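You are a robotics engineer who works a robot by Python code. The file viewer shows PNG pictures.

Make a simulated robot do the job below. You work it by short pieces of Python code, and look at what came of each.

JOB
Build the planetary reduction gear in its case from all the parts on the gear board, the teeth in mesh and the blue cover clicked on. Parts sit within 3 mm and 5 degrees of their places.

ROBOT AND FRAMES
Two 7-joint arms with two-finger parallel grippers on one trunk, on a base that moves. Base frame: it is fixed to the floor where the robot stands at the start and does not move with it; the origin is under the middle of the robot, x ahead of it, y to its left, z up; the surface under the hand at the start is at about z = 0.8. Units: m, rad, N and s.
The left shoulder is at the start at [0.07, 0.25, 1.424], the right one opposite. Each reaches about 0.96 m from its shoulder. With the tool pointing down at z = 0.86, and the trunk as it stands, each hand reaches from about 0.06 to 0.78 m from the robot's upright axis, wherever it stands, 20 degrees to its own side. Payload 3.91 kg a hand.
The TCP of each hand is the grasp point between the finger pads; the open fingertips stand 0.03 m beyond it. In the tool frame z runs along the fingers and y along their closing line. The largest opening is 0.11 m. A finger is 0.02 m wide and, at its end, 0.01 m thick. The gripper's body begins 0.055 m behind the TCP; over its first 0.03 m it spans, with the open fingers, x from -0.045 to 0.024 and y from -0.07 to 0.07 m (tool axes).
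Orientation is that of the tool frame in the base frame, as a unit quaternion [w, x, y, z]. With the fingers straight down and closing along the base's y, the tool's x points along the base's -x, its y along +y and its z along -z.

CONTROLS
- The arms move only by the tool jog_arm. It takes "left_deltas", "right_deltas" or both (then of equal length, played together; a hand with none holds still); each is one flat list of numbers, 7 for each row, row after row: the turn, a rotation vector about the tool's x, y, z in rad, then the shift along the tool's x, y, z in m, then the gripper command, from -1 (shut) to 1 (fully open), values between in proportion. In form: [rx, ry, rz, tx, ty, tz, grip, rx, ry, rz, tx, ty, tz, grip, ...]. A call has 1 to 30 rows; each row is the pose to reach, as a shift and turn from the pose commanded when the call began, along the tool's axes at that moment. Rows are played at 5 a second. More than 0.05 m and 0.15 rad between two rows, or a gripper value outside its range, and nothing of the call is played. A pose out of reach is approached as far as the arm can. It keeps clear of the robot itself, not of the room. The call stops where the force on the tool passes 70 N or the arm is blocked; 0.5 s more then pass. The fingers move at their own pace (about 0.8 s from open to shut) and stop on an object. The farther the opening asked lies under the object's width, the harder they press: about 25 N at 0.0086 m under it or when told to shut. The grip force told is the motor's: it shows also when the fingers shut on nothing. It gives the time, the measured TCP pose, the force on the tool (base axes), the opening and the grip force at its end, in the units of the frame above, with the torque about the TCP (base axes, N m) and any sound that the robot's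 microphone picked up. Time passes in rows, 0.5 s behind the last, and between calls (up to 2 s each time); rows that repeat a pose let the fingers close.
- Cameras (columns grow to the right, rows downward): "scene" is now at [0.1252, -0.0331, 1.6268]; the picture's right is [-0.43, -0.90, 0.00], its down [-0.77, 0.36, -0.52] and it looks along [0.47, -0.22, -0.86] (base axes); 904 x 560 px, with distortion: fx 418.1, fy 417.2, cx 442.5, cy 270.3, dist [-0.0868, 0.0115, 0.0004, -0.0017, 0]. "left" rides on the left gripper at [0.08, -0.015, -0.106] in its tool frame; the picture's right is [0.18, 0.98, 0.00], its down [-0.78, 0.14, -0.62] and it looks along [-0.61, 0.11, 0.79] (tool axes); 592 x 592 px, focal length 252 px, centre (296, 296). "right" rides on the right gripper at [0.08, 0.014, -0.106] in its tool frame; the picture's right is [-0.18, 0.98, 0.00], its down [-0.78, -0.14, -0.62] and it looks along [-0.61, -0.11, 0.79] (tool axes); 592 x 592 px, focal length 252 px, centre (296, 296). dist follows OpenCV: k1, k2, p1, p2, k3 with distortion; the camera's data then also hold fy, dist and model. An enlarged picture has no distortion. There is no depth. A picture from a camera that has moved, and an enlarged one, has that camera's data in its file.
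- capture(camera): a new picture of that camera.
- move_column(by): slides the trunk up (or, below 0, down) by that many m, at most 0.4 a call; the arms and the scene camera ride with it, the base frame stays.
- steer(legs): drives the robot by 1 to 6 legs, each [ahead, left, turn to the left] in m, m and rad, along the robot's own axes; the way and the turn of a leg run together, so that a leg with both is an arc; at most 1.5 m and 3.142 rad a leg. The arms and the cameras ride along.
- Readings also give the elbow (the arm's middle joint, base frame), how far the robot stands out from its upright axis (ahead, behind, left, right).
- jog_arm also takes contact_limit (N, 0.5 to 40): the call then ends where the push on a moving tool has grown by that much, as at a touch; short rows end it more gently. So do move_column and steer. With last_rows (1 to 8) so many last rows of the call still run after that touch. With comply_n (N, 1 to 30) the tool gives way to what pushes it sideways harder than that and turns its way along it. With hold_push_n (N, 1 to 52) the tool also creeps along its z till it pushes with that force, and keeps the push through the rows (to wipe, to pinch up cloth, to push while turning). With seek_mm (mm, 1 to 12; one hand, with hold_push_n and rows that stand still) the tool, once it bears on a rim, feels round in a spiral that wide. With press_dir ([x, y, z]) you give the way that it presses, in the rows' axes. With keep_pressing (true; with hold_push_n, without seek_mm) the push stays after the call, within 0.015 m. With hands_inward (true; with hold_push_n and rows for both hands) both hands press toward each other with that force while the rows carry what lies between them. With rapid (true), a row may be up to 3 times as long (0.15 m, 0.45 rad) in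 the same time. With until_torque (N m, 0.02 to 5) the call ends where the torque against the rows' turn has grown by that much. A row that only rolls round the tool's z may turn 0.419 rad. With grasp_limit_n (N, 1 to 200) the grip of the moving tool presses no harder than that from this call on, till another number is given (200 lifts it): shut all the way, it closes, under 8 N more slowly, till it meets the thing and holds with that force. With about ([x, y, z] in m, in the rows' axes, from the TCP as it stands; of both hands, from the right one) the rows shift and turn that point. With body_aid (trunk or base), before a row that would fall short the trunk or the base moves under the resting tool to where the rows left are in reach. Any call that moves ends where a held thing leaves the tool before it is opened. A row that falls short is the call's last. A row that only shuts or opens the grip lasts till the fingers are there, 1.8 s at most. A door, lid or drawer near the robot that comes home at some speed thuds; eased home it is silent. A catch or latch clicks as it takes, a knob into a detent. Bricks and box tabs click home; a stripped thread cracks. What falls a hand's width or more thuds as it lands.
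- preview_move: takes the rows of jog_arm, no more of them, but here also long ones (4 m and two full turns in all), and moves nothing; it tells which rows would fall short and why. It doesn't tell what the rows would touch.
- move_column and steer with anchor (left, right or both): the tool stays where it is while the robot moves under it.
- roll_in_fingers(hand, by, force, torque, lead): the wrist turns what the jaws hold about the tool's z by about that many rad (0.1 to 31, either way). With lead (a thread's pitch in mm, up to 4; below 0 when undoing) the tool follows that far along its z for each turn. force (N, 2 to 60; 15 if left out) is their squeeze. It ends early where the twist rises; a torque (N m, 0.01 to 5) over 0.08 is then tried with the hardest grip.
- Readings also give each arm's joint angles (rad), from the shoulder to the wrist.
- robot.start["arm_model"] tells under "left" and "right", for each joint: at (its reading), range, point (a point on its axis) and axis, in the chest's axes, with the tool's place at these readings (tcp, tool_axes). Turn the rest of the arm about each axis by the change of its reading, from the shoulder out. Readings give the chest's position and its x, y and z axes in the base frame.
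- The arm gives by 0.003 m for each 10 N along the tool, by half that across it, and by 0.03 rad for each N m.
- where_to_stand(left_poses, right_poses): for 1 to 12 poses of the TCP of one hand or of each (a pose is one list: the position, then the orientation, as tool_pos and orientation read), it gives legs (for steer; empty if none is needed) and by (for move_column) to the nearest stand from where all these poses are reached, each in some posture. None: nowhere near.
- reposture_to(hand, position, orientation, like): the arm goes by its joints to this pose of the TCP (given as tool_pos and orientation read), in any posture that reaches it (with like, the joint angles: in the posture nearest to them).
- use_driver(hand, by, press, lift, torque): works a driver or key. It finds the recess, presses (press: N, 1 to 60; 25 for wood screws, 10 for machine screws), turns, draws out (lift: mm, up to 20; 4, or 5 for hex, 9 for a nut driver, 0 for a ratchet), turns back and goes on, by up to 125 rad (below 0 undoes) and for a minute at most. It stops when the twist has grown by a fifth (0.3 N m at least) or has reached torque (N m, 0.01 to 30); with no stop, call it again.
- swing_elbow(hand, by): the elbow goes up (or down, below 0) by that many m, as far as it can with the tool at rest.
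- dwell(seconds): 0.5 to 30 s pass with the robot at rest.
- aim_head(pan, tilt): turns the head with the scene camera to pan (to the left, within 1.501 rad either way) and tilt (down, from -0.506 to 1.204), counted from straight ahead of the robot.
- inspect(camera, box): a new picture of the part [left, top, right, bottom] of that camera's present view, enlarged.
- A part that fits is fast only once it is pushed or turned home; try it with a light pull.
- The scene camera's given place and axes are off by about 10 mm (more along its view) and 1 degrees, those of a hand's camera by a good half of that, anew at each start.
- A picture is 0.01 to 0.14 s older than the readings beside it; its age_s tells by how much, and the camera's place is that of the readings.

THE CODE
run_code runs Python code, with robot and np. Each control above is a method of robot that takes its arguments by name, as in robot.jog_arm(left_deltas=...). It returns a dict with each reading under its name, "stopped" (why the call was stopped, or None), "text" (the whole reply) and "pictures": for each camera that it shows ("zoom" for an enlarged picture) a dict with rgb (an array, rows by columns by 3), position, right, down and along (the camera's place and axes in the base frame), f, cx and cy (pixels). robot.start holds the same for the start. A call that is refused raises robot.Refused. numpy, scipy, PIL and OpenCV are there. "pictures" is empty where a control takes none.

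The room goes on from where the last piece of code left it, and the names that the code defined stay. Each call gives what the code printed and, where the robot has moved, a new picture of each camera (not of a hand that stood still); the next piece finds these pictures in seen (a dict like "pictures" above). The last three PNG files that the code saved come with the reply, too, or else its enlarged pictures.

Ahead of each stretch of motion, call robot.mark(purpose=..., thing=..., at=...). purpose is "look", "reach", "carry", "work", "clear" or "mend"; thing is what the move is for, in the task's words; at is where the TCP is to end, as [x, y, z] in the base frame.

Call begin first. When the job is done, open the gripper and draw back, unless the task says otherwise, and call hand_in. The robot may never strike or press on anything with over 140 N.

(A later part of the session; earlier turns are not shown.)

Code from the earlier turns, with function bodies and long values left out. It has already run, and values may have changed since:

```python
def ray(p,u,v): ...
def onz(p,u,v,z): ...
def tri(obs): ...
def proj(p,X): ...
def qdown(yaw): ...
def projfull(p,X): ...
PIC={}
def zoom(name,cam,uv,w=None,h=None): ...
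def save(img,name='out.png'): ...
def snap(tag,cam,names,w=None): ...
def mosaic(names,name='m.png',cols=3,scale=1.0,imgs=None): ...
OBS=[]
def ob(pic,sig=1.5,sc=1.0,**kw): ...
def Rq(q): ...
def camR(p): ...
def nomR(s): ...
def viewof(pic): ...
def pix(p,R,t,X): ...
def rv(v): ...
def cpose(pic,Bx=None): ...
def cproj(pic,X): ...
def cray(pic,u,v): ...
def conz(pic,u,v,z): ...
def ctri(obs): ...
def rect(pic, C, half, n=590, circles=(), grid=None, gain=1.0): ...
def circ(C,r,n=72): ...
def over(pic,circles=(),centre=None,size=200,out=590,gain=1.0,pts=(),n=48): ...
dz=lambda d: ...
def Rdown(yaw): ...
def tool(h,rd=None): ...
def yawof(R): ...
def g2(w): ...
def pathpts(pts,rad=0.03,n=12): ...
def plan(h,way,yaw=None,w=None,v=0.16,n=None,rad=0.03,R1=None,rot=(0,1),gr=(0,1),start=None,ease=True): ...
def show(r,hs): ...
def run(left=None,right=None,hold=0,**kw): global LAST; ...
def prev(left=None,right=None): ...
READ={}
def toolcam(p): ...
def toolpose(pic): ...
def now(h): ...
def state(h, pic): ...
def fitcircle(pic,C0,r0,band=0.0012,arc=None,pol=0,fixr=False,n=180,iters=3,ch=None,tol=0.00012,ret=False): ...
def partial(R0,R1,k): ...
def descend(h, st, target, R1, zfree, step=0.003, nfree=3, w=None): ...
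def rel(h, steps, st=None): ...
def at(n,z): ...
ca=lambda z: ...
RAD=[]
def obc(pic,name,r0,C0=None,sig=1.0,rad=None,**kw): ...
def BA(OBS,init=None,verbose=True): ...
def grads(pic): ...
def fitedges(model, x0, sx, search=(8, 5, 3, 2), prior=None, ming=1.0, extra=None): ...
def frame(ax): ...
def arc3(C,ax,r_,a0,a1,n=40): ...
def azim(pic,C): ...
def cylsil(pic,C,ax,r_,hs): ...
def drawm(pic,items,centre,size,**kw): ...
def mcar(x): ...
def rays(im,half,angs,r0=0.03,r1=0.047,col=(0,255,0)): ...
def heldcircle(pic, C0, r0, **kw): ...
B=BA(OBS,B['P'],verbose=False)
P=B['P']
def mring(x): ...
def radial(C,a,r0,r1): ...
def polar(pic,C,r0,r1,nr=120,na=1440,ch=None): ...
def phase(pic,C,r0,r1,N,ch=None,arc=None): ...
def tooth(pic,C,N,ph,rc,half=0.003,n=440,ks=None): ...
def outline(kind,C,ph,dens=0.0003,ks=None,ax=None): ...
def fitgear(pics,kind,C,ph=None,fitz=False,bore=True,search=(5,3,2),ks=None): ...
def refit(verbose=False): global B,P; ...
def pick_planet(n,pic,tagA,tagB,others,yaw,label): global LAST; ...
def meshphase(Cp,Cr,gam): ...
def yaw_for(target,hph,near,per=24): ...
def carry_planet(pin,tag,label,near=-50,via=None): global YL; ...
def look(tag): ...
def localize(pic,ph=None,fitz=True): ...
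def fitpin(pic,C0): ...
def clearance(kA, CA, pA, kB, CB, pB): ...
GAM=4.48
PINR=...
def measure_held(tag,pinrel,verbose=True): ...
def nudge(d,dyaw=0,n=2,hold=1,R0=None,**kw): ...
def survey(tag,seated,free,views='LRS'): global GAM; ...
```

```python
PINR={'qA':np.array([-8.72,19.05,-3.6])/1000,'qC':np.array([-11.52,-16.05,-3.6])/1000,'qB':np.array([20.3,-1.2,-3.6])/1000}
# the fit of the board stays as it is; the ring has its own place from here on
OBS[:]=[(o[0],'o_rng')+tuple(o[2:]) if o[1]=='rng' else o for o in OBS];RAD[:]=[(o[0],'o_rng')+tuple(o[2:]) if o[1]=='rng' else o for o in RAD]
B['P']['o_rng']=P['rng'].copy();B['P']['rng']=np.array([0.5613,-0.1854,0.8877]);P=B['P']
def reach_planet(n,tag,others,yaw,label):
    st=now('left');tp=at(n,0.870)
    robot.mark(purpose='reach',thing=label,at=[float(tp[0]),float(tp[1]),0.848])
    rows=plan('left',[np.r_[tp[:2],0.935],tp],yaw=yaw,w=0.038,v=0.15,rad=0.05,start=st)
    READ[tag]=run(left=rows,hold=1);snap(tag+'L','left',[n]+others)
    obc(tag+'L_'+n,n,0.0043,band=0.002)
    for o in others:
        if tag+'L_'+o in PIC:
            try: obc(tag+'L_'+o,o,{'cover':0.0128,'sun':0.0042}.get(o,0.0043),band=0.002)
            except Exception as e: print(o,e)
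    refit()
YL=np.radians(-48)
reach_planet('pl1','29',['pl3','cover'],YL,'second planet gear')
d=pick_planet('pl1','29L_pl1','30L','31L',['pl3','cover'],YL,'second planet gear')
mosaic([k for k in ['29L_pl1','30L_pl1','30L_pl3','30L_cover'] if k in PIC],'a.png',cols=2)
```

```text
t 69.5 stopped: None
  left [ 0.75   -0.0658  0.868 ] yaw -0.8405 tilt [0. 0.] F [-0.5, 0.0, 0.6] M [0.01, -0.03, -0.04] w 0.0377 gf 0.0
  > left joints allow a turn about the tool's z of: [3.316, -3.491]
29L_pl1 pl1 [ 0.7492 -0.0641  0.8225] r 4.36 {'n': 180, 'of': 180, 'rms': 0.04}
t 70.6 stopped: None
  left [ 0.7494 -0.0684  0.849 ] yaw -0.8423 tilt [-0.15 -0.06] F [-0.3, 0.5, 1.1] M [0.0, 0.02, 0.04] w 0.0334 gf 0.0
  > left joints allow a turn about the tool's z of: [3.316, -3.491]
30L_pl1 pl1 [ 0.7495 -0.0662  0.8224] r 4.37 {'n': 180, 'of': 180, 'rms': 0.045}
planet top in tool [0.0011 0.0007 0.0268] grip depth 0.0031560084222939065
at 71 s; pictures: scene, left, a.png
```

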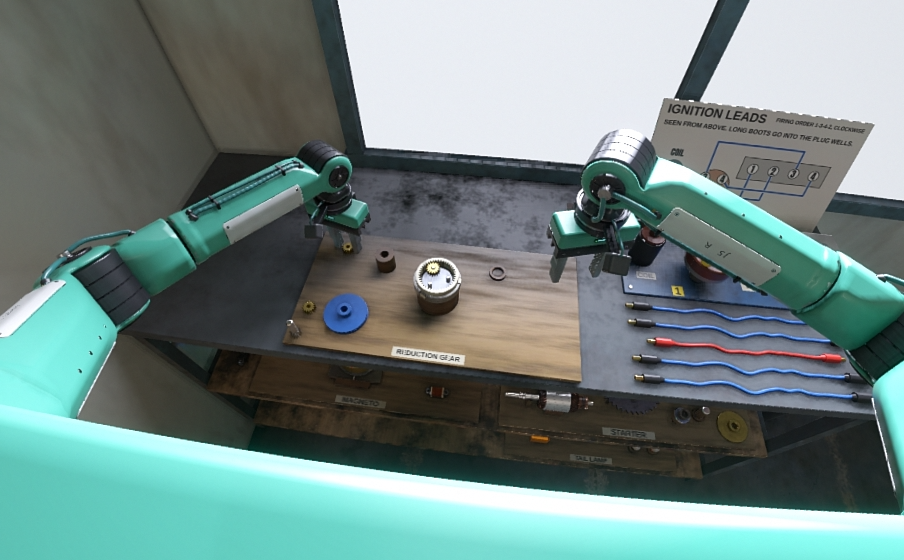

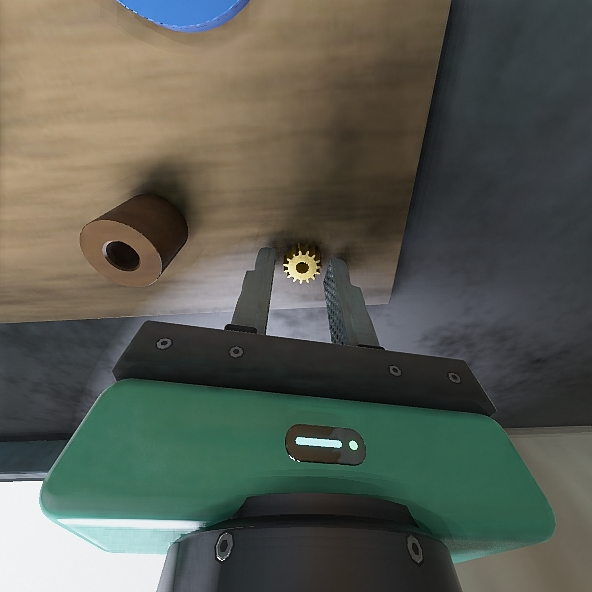

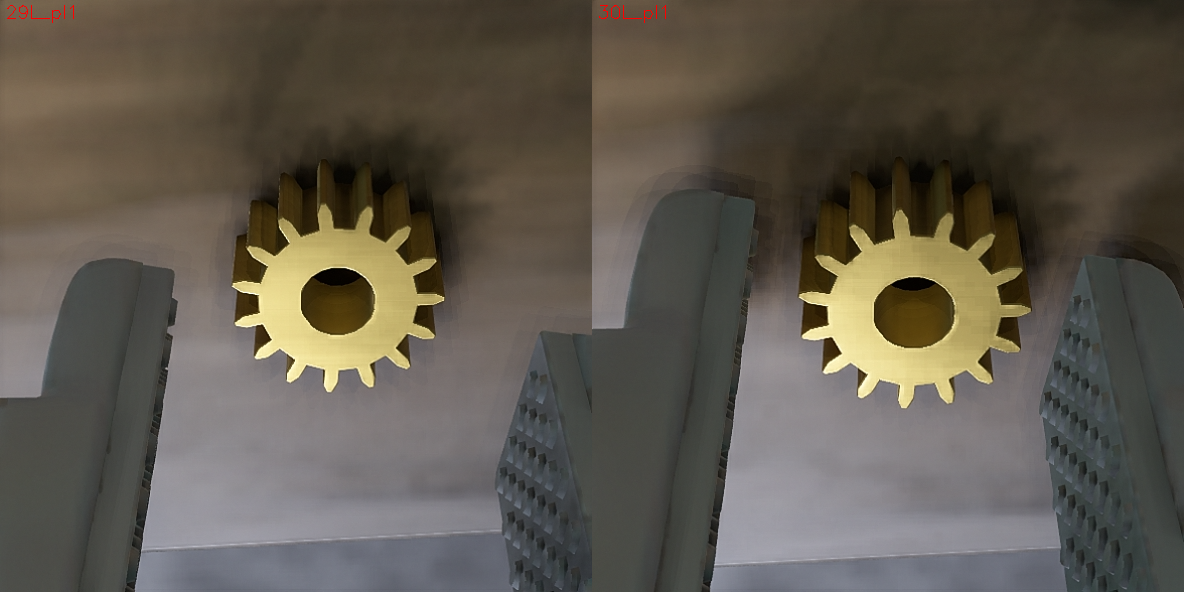

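```python
for p_,n in(('23L_pl2','pl2'),('22L_pl2','pl2'),('29L_pl1','pl1'),('30L_pl1','pl1')):
    Cz,ph,e=fitgear(p_,'planet',fitcircle(p_,P[n],0.0043)[0],fitz=True);Rt,pt=toolpose(p_);print(p_,'by size',Rt.T@(Cz-pt),'by fit',Rt.T@(P[n]-pt))
Rt,pt=toolpose('30L_pl1');dd=Rt@np.array([0.0008,0.0006,0.0012])
READ['31']=run(left=rel('left',[(*dd,0.034),(*dd,0.030),(*dd,0),(*dd,0)]))
snap('31L','left',['pl1'])
Cz,ph,e=fitgear('31L_pl1','planet',fitcircle('31L_pl1',P['pl1'],0.0043,band=0.002)[0],fitz=True);Rt,pt=toolpose('31L_pl1');print('by size',Rt.T@(Cz-pt),ph,e)
Cg,ph,e=fitgear('31L_pl1','planet',fitcircle('31L_pl1',P['pl1'],0.0043,band=0.002)[0]);print('by reading',Rt.T@(Cg-pt),pt,(ph-np.degrees(yawof(Rt)))%24)
mosaic(['31L_pl1'],'a.png')
```

```text
23L_pl2 by size [-0.001  -0.0003  0.0264] by fit [-0.0005 -0.0004  0.0256]
22L_pl2 by size [-0.0002 -0.0011  0.0515] by fit [ 0.0002 -0.0012  0.0508]
29L_pl1 by size [-0.0001 -0.0005  0.0471] by fit [ 0.0004 -0.0006  0.0461]
30L_pl1 by size [0.0003 0.0009 0.0281] by fit [0.0011 0.0007 0.0268]
t 71.8 stopped: None
  left [ 0.7493 -0.0662  0.8485] yaw -0.8423 tilt [-0.21  0.09] F [-0.3, 0.3, -0.1] M [-0.02, 0.02, 0.01] w 0.0238 gf 24.9
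  > left joints allow a turn about the tool's z of: [3.316, -3.491]
by size [-0.0001  0.0003  0.0267] 6.0195203796527705 0.49
by reading [0.0008 0.0001 0.0252] [ 0.7505 -0.0653  0.8477] 6.214109262575313
at 72 s; pictures: scene, left, a.png
```

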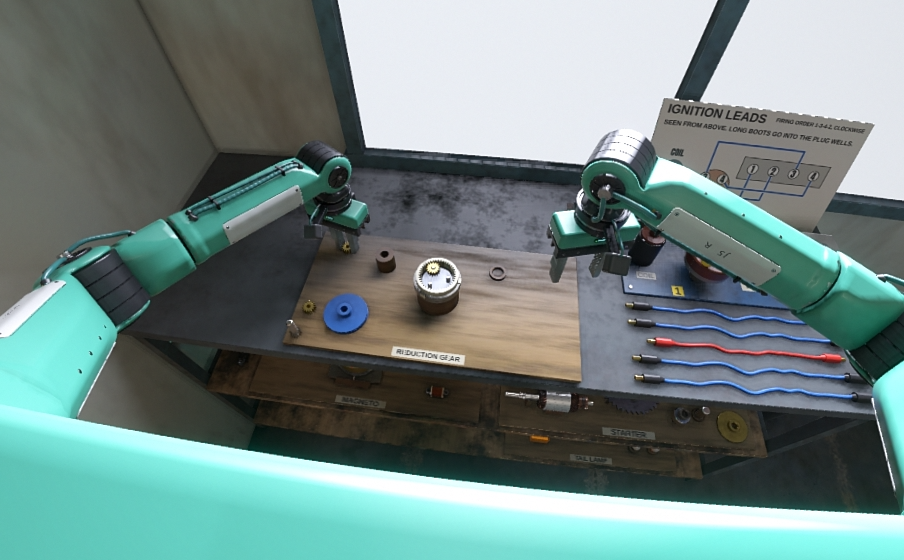

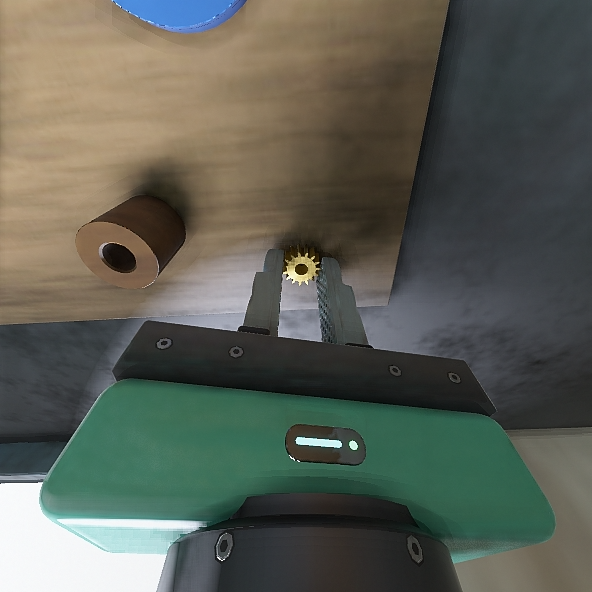

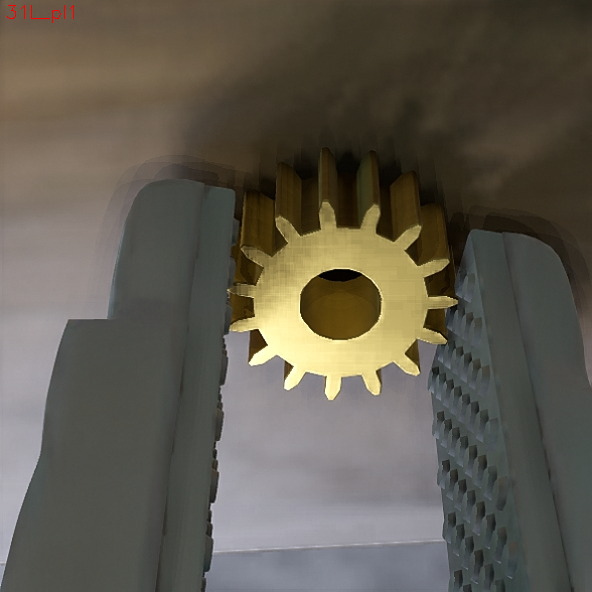

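```python
HELD=np.array([0.00055,0.0002,0.0256]);HPH=6.2;RG=(None,GAM)
for k in PINR: P[k+'n']=P['rng']+PINR[k];print(k,meshphase(P[k+'n'],P['rng'],GAM),np.degrees(yaw_for(meshphase(P[k+'n'],P['rng'],GAM),HPH,-54)))
carry_planet('qCn','32','second planet gear onto its pin',near=-54)
Cg,ph,pin,dph,Rt=measure_held('32',PINR['qC'])
def crosscheck(tag,Cg,ph,seated={},free=()):
    localize(tag+'S_ring',GAM,fitz=False);localize(tag+'R_ring',GAM)
    try:
        Cs=fitcircle(tag+'S_ring',Cg,0.0043,band=0.001);print('scene sees it at',((Cs[0]-Cg)*1000).round(2),Cs[2])
    except Exception as e: print(e)
    it=[(tag+p_,outline('planet',Cg-dz(d_),ph)) for p_,d_ in(('L_ring',0),('L_ring',0.012),('R_ring',0.012),('S_ring',0))]
    for k in free:
        for v in 'LRS': it.append((tag+v+'_ring',circ(P['rng']+PINR[k],0.002,16)))
    for k,(c_,p_) in seated.items():
        for v in 'LRS': it.append((tag+v+'_ring',outline('planet',P['rng']+c_,p_,dens=0.0006)))
    mosaic(None,'c.png',imgs=[drawm(tag+'L_ring',it,P['rng'],400),drawm(tag+'R_ring',it,P['rng'],500),drawm(tag+'S_ring',it,P['rng'],240)])
SEAT={'qB':(np.array([20.34,-1.26,-5.0])/1000,0.75)}
crosscheck('32',Cg,ph,SEAT,['qA'])
```

```text
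qA 1.3454495466718868 -52.854550453328116
qC 1.8220101980963364 -52.37798980190367
qB 21.706933538302494 -56.493066461697516
to [ 0.55   -0.202   0.9283] -52.37798980190367
t 75.3 stopped: None
  left [ 0.5494 -0.2033  0.9285] yaw -0.9130 tilt [ 0.   -0.26] F [-0.4, -0.5, 0.3] M [0.02, 0.01, 0.0] w 0.0238 gf 25.4
  > left joints allow a turn about the tool's z of: [3.84, -2.443]
ring phase 5.49 fit 0.25/0.47; planet to pin [-0.1   2.37] mm, turn -0.50 deg; bottom over ring top 4.07 mm; slip [-0.02  0.02 -0.  ]; gap -1.25; tilt [-0.03 -0.27]
scene sees it at [-0.04 -0.1   0.  ] {'n': 178, 'of': 180, 'rms': 0.064}
at 75 s; pictures: scene, left, a.png, b.png, c.png
```

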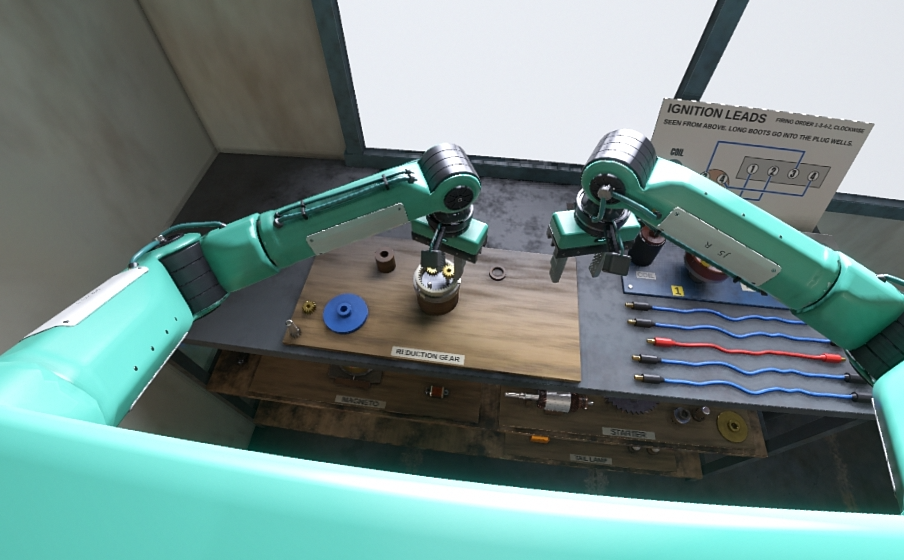

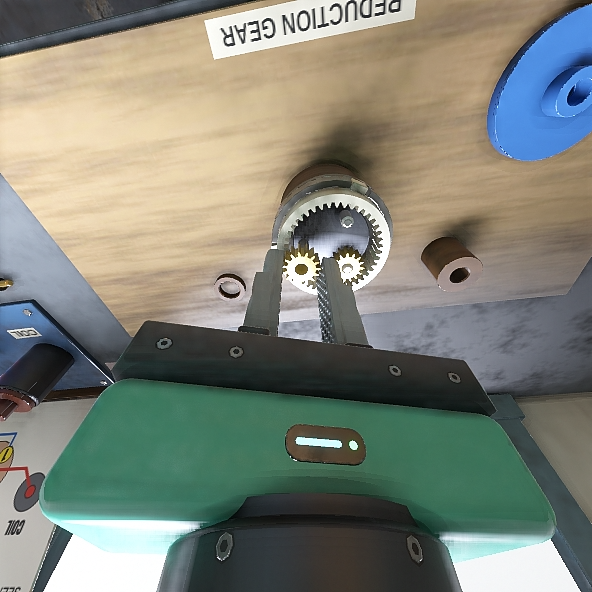

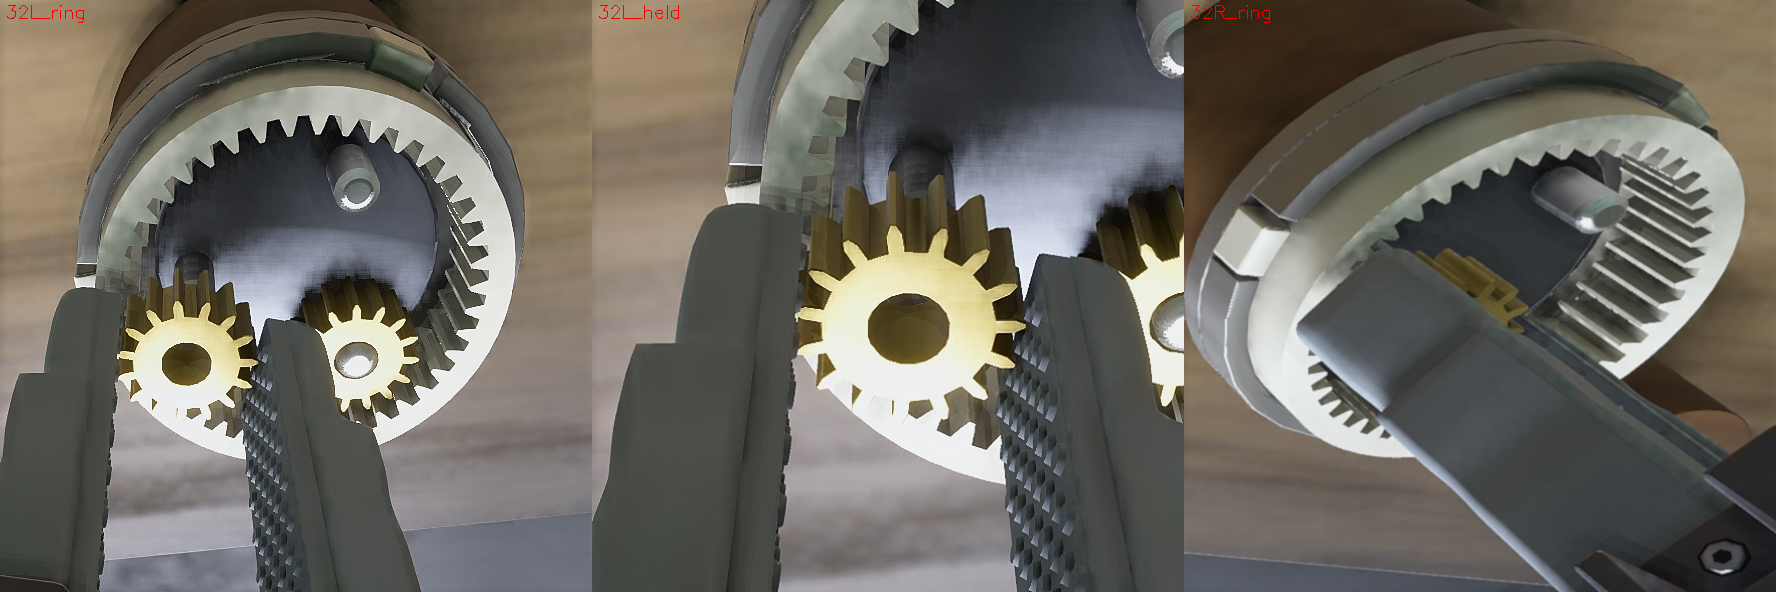

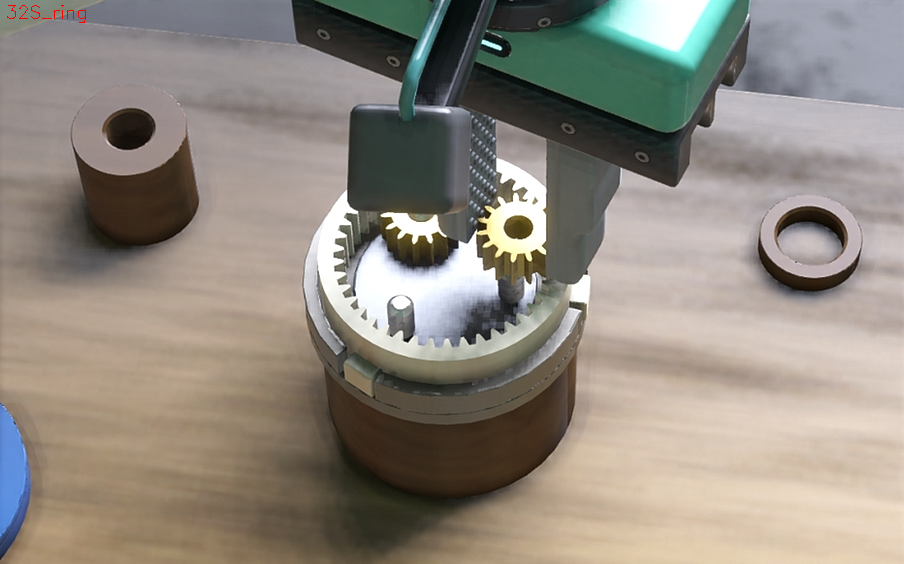

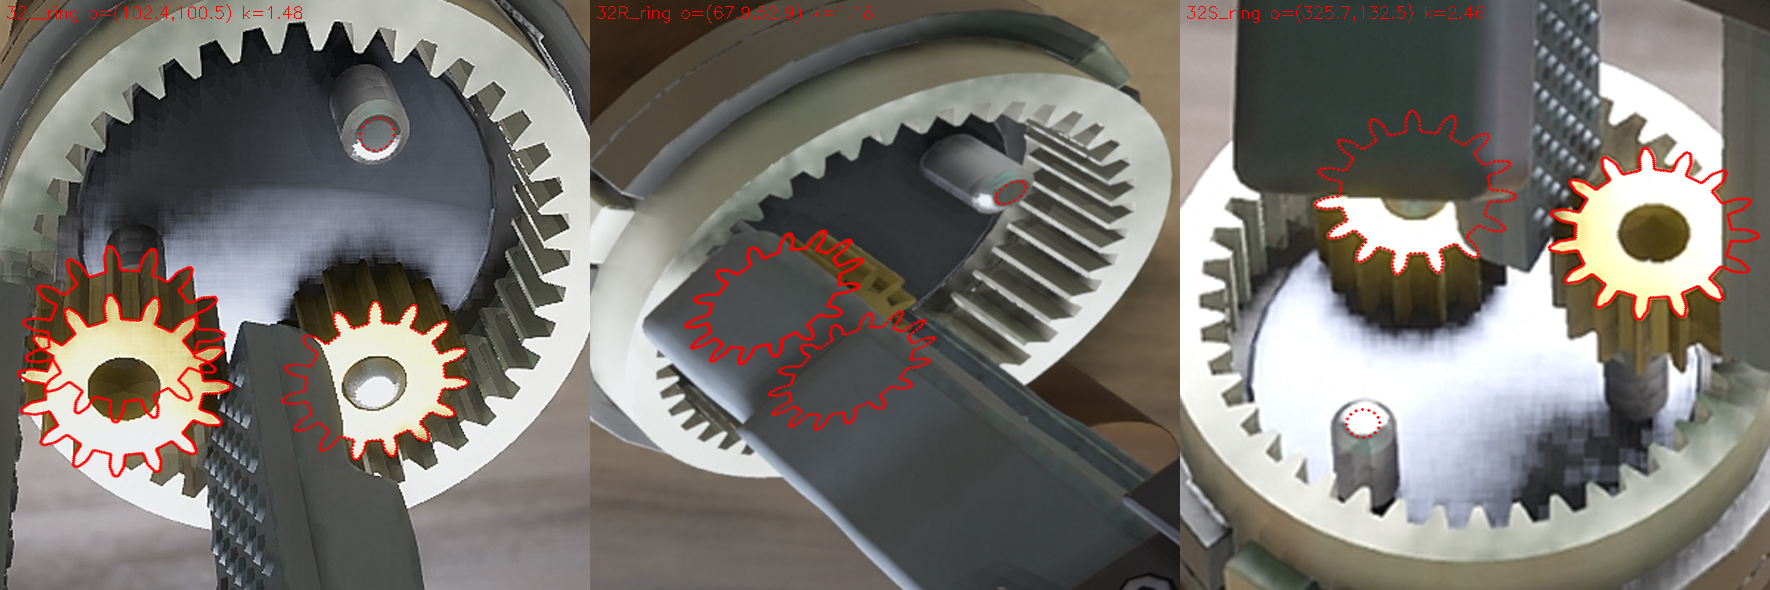

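```python
d=pin-Cg;d[2]=-0.0022
READ['33']=nudge(d,dph,n=2);look('33');Cg,ph,pin,dph,Rt=measure_held('33',PINR['qC'])
```

```text
t 76.0 stopped: None
  left [ 0.5495 -0.2019  0.9266] yaw -0.9219 tilt [-0.1  -0.21] F [0.1, 0.0, -1.2] M [0.02, -0.01, -0.03] w 0.0238 gf 25.5
  > left joints allow a turn about the tool's z of: [3.84, -2.443]
ring phase 5.48 fit 0.25/0.49; planet to pin [-0.11 -0.1 ] mm, turn 0.06 deg; bottom over ring top 1.85 mm; slip [-0.02  0.01  0.  ]; gap 0.74; tilt [-0.08 -0.27]
at 76 s; pictures: scene, a.png, b.png
```

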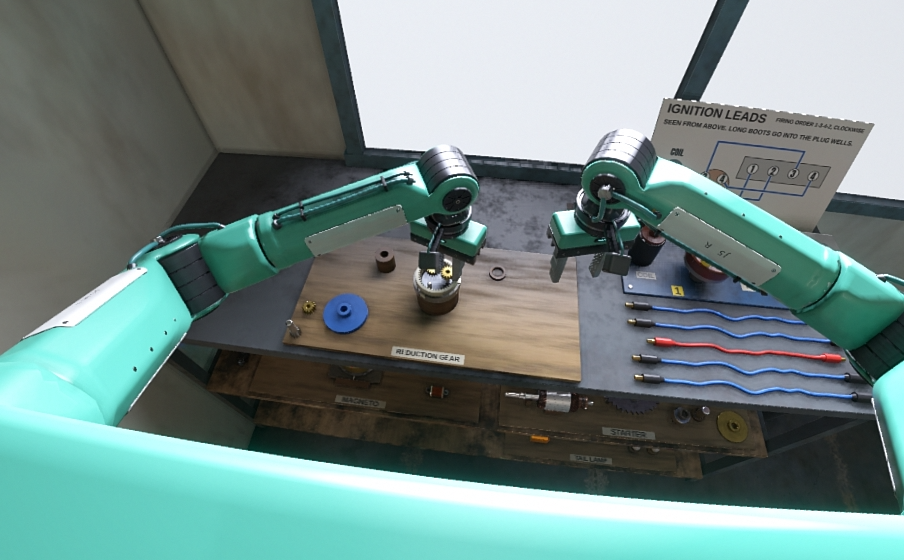

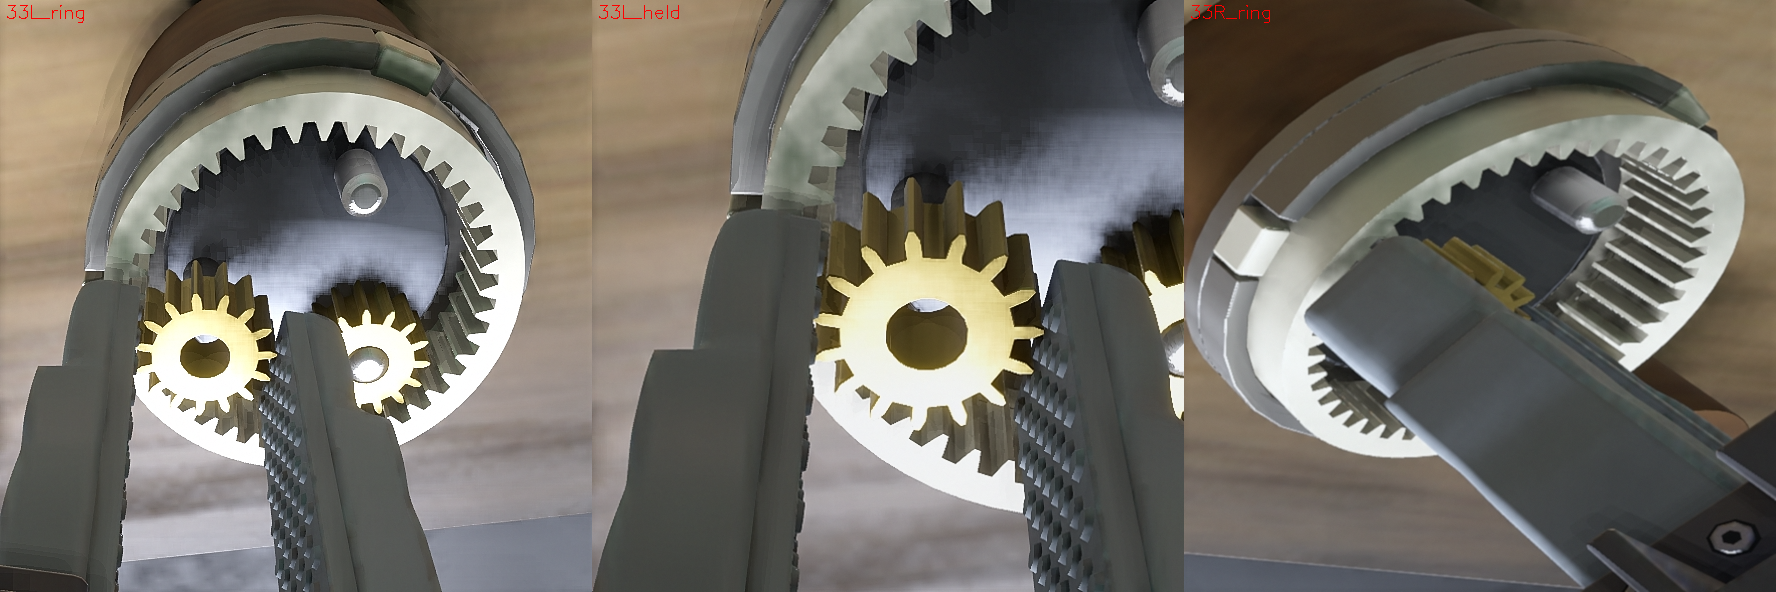

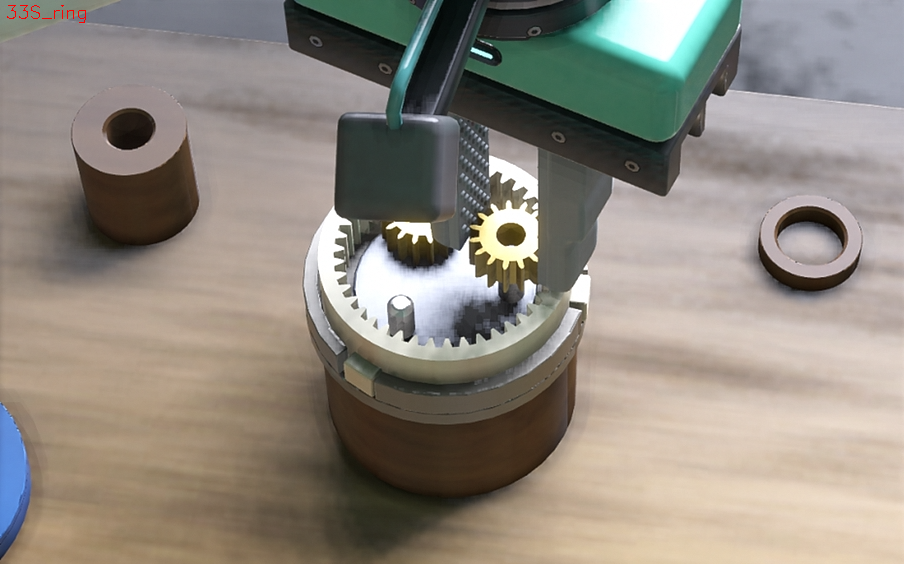

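```python
READ['34']=nudge([0,0,-0.0070],0,n=6,hold=0,contact_limit=3);look('34');Cg,ph,pin,dph,Rt=measure_held('34',PINR['qC'])
depth=P['rng'][2]-(Cg[2]-0.012)
if depth>0.0042 and np.linalg.norm((pin-Cg)[:2])<0.0009:
    robot.mark(purpose='clear',thing='second planet gear',at=[0.5495,-0.2015,0.94])
    READ['35']=run(left=rel('left',[(0,0,0,0.033),(0,0,0,0.033),(0,0,0.006,0.033),(0,0,0.022,0.036)]));look('35')
    SE=survey('35',['qB','qC'],['qA'])
```

```text
t 77.4 stopped: None
  left [ 0.5482 -0.2012  0.9208] yaw -0.9219 tilt [-0.1  -0.21] F [0.5, -0.4, -0.4] M [-0.01, -0.01, -0.01] w 0.0238 gf 24.7
  > left joints allow a turn about the tool's z of: [3.84, -2.618]
ring phase 5.48 fit 0.25/0.49; planet to pin [0.25 0.18] mm, turn 0.08 deg; bottom over ring top -3.93 mm; slip [-0.01  0.01  0.  ]; gap 0.50; tilt [ 0.01 -0.29]
at 77 s; pictures: scene, left, a.png, b.png
```

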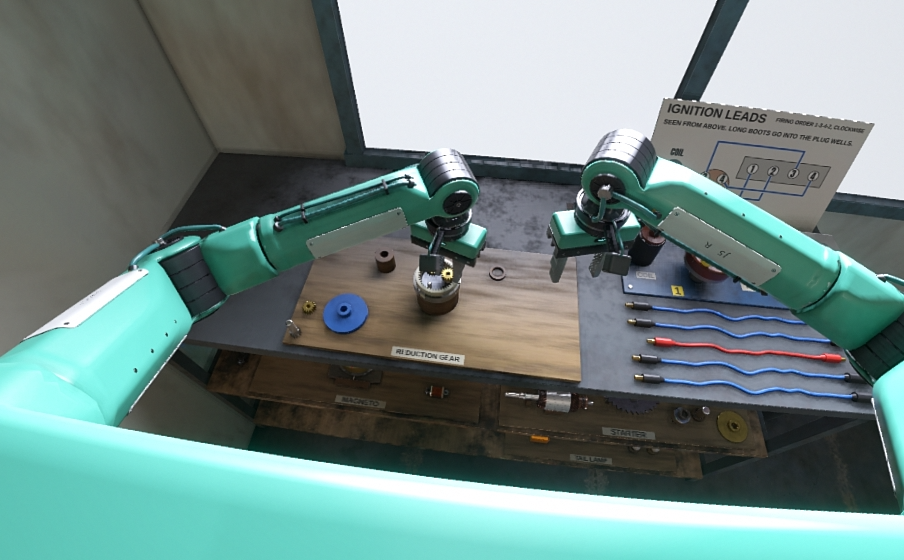

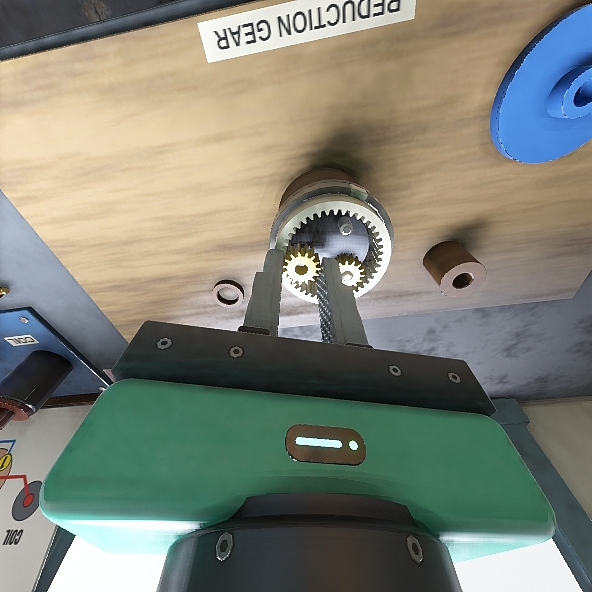

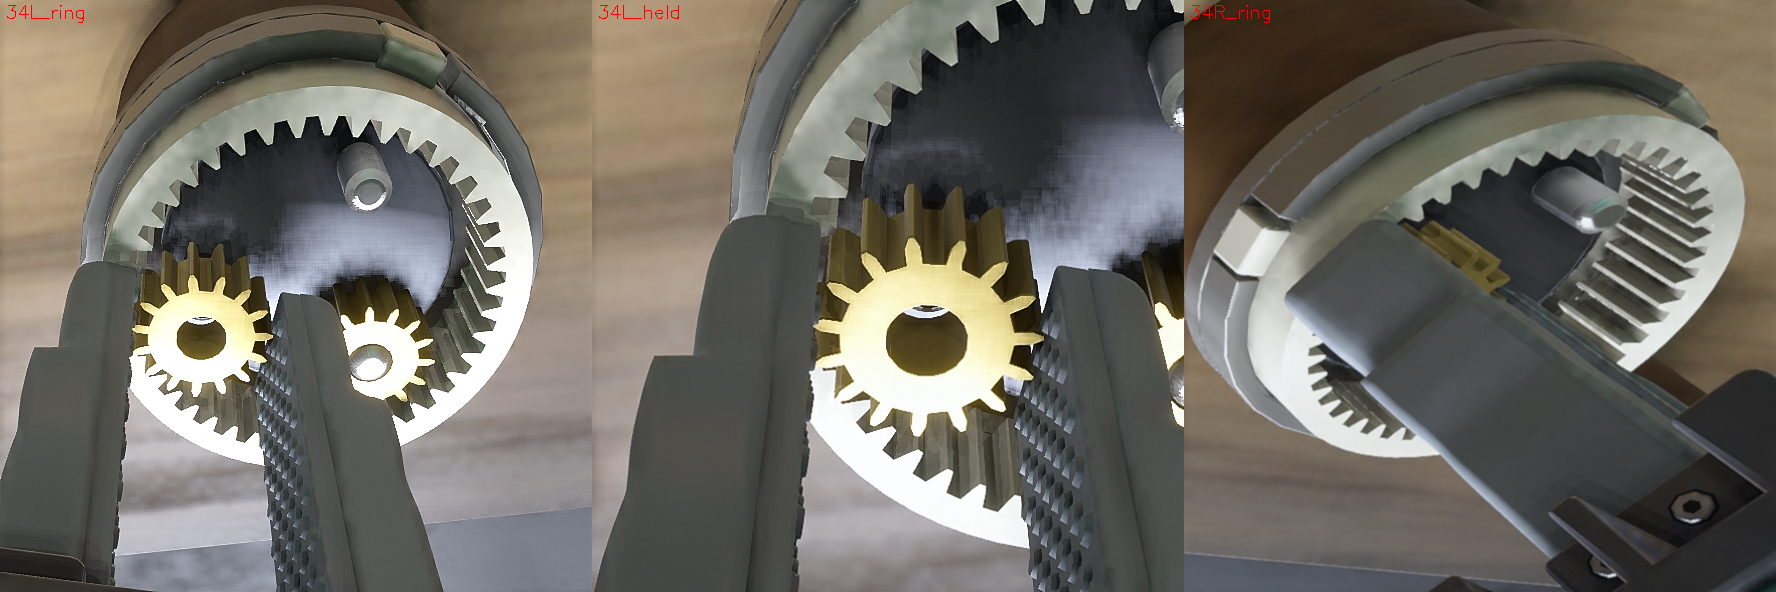

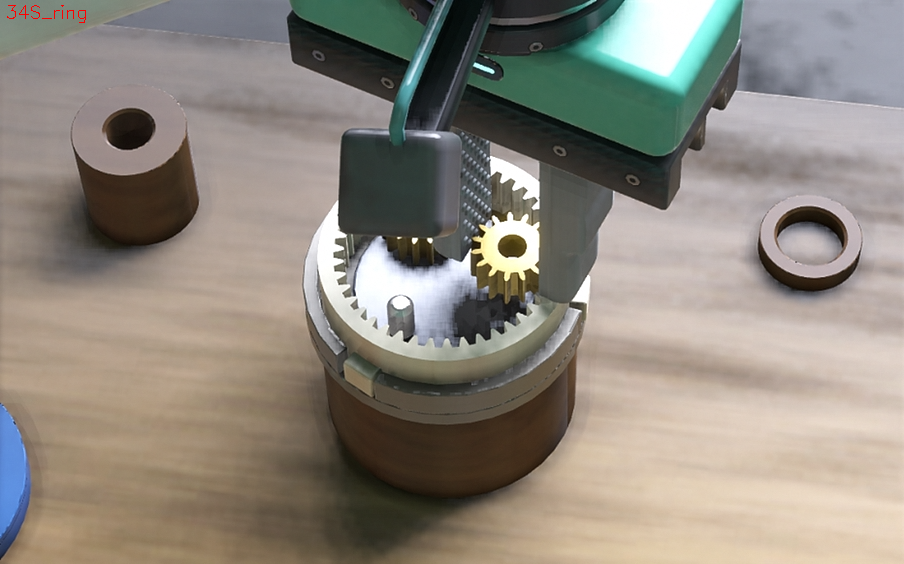

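```python
robot.mark(purpose='clear',thing='second planet gear',at=[0.5495,-0.2015,0.94])
READ['35']=run(left=rel('left',[(0.0001,0.0001,-0.0012,0),(0.0001,0.0001,-0.0012,0),(0.0001,0.0001,-0.0012,0.033),(0,0,-0.0008,0.033),(0,0,0.006,0.033),(0,0,0.021,0.036)]));look('35')
SE=survey('35',['qB','qC'],['qA'])
```

```text
t 79.8 stopped: None
  left [ 0.5499 -0.2008  0.9415] yaw -0.9219 tilt [-0.15 -0.05] F [-0.5, -0.2, -0.5] M [-0.04, 0.0, -0.03] w 0.0357 gf 0.0
  > left joints allow a turn about the tool's z of: [3.84, -2.443]
35L_ring 5.5 0.24 [-0.44 -1.07 -1.48]
35R_ring 5.47 0.24 [-0.05 -0.82  0.37]
35S_ring 5.51 0.25 [-0.04 -0.34  0.  ]
   qA 35L_ring [-8.61 18.82 -3.6 ] 2.76 {'n': 77, 'of': 90, 'rms': 0.049}
   qA 35R_ring [-8.96 19.08 -3.6 ] 2.34 {'n': 71, 'of': 90, 'rms': 0.055}
   qA 35S_ring [-8.39 18.63 -3.6 ] 2.34 {'n': 58, 'of': 90, 'rms': 0.048}
   qA tri [-8.84 18.86 -3.29] [0.09, 0.33, 0.25]
  planet qB [19.79 -1.19 -4.6 ] 0.61 0.24 | all views [19.81 -1.19 -4.63] 0.6 ideal 21.6 gap 0.15
  planet qC [-11.86 -15.96  -4.6 ] 1.43 0.24 | all views [-11.75 -16.08  -4.96] 1.42 ideal 3.34 gap 0.33
at 80 s; pictures: scene, left, a.png, b.png, c.png
```

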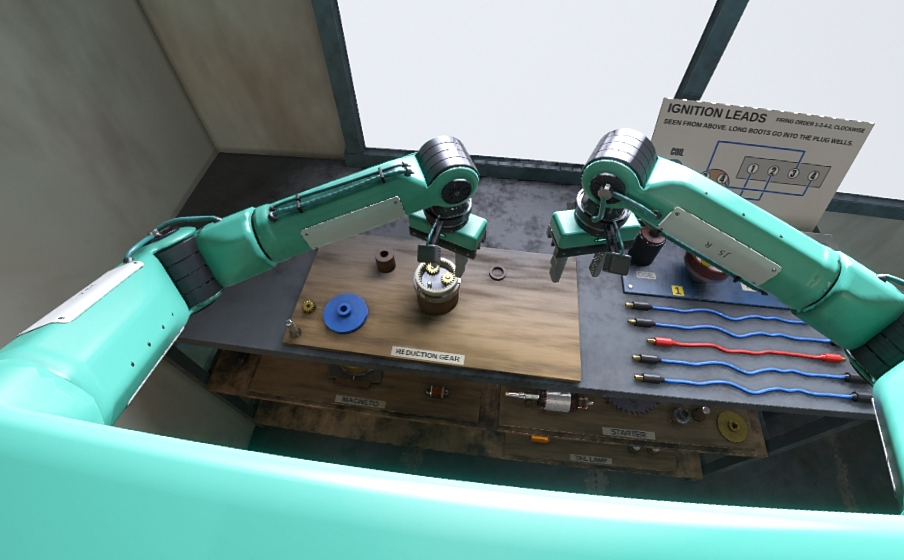

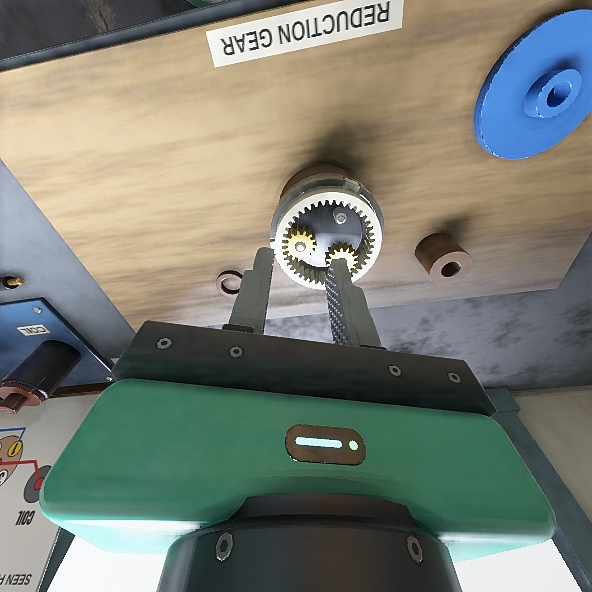

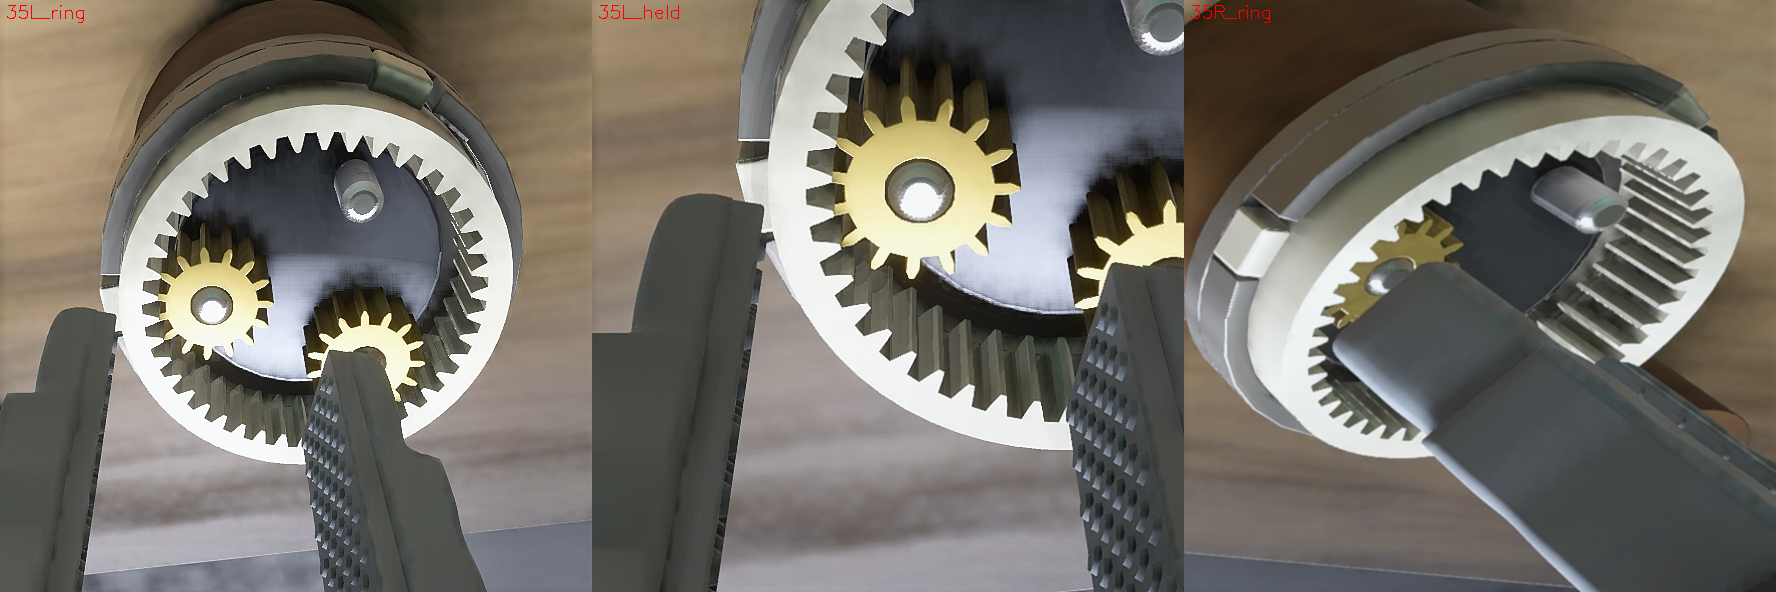

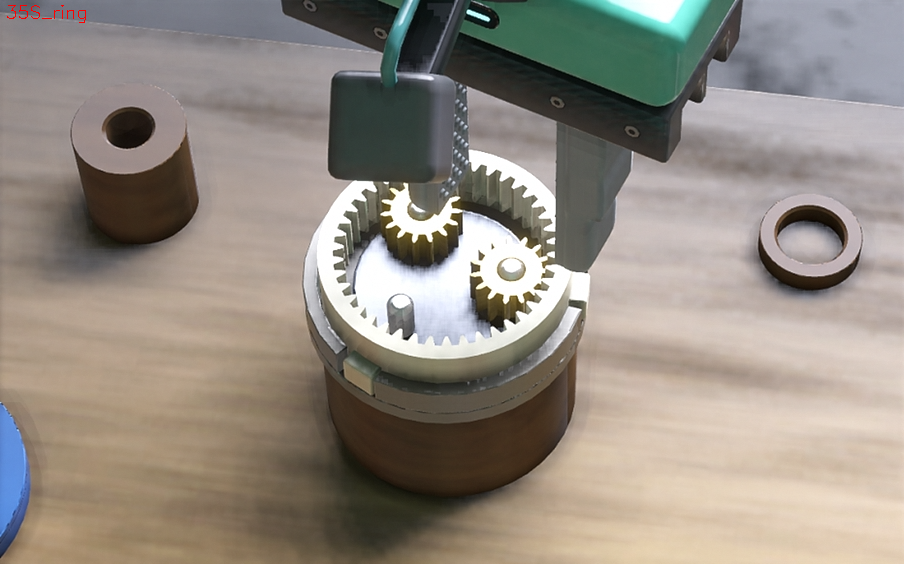

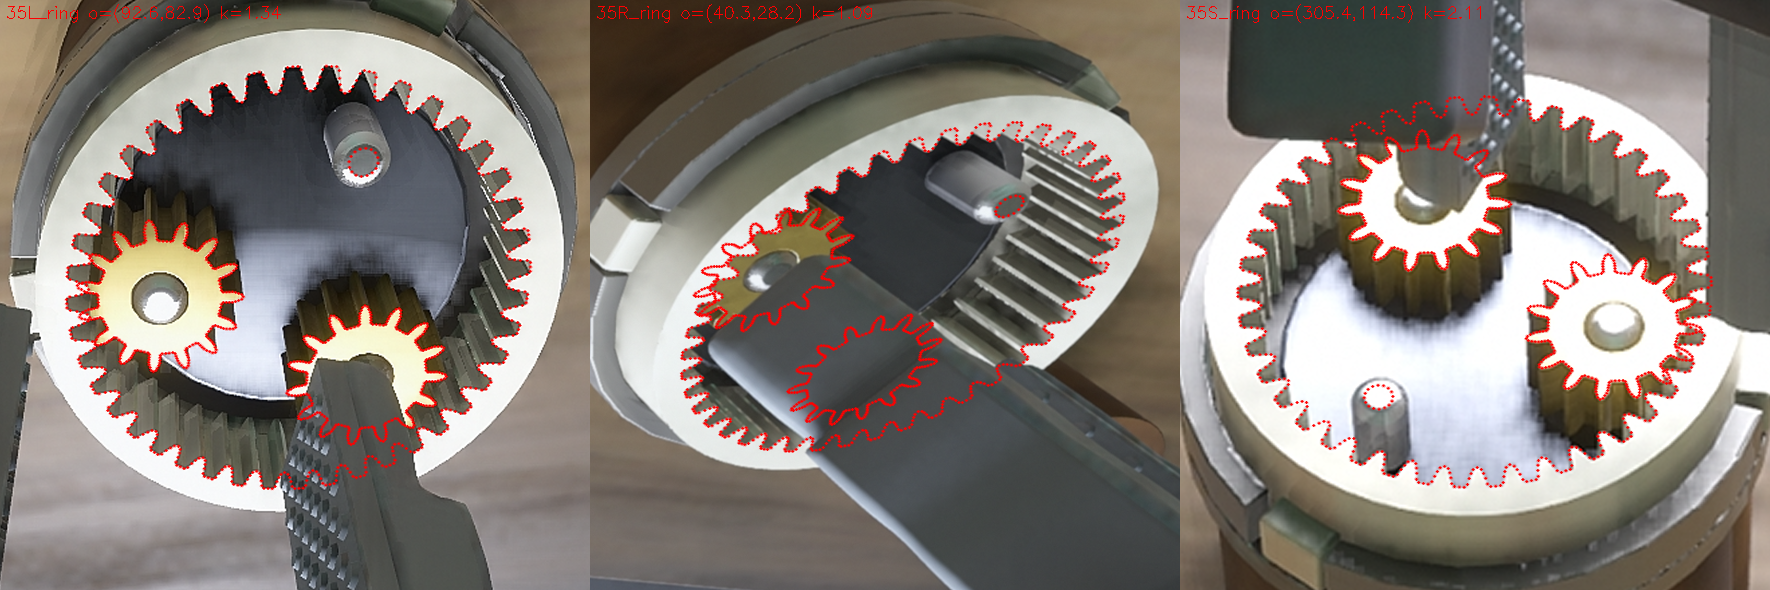

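```python
GAM=5.5;SEAT={'qB':(np.array([20.1,-1.3,-5.0])/1000,0.65),'qC':(np.array([-11.72,-16.1,-5.0])/1000,1.42)}
PINR['qA']=np.array([-8.7,19.0,-3.6])/1000
YL=np.radians(-54.4)
reach_planet('pl3','36',['sun','cover'],YL,'third planet gear')
d=pick_planet('pl3','36L_pl3','37L','38L',['sun','cover'],YL,'third planet gear')
mosaic([k for k in ['36L_pl3','37L_pl3','37L_sun','37L_cover'] if k in PIC],'a.png',cols=2)
```

```text
t 82.8 stopped: None
  left [0.6447 0.0462 0.8678] yaw -0.9452 tilt [-0.05 -0.36] F [-0.2, -0.2, 0.5] M [0.04, 0.02, -0.01] w 0.0384 gf 0.1
  > left joints allow a turn about the tool's z of: [3.491, -3.316]
36L_pl3 pl3 [0.6443 0.0462 0.8226] r 4.38 {'n': 180, 'of': 180, 'rms': 0.039}
36L_sun sun [0.6037 0.0833 0.8566] r 4.43 {'n': 163, 'of': 180, 'rms': 0.075}
36L_cover cover [ 0.6018 -0.0139  0.8335] r 12.73 {'n': 180, 'of': 180, 'rms': 0.054}
t 84.3 stopped: None
  left [0.6442 0.047  0.8487] yaw -0.9514 tilt [0.05 0.1 ] F [-0.5, 0.0, 1.1] M [-0.02, 0.01, 0.0] w 0.0342 gf 0.1
  > left joints allow a turn about the tool's z of: [3.491, -3.665]
37L_pl3 pl3 [0.6435 0.0471 0.8227] r 4.40 {'n': 180, 'of': 180, 'rms': 0.039}
37L_sun sun [0.6028 0.0843 0.8569] r 4.44 {'n': 161, 'of': 180, 'rms': 0.069}
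37L_cover cover [ 0.6009 -0.0133  0.8337] r 12.78 {'n': 180, 'of': 180, 'rms': 0.046}
planet top in tool [-0.0005 -0.0008  0.0269] grip depth 0.003114422432937889
at 84 s; pictures: scene, left, a.png
```

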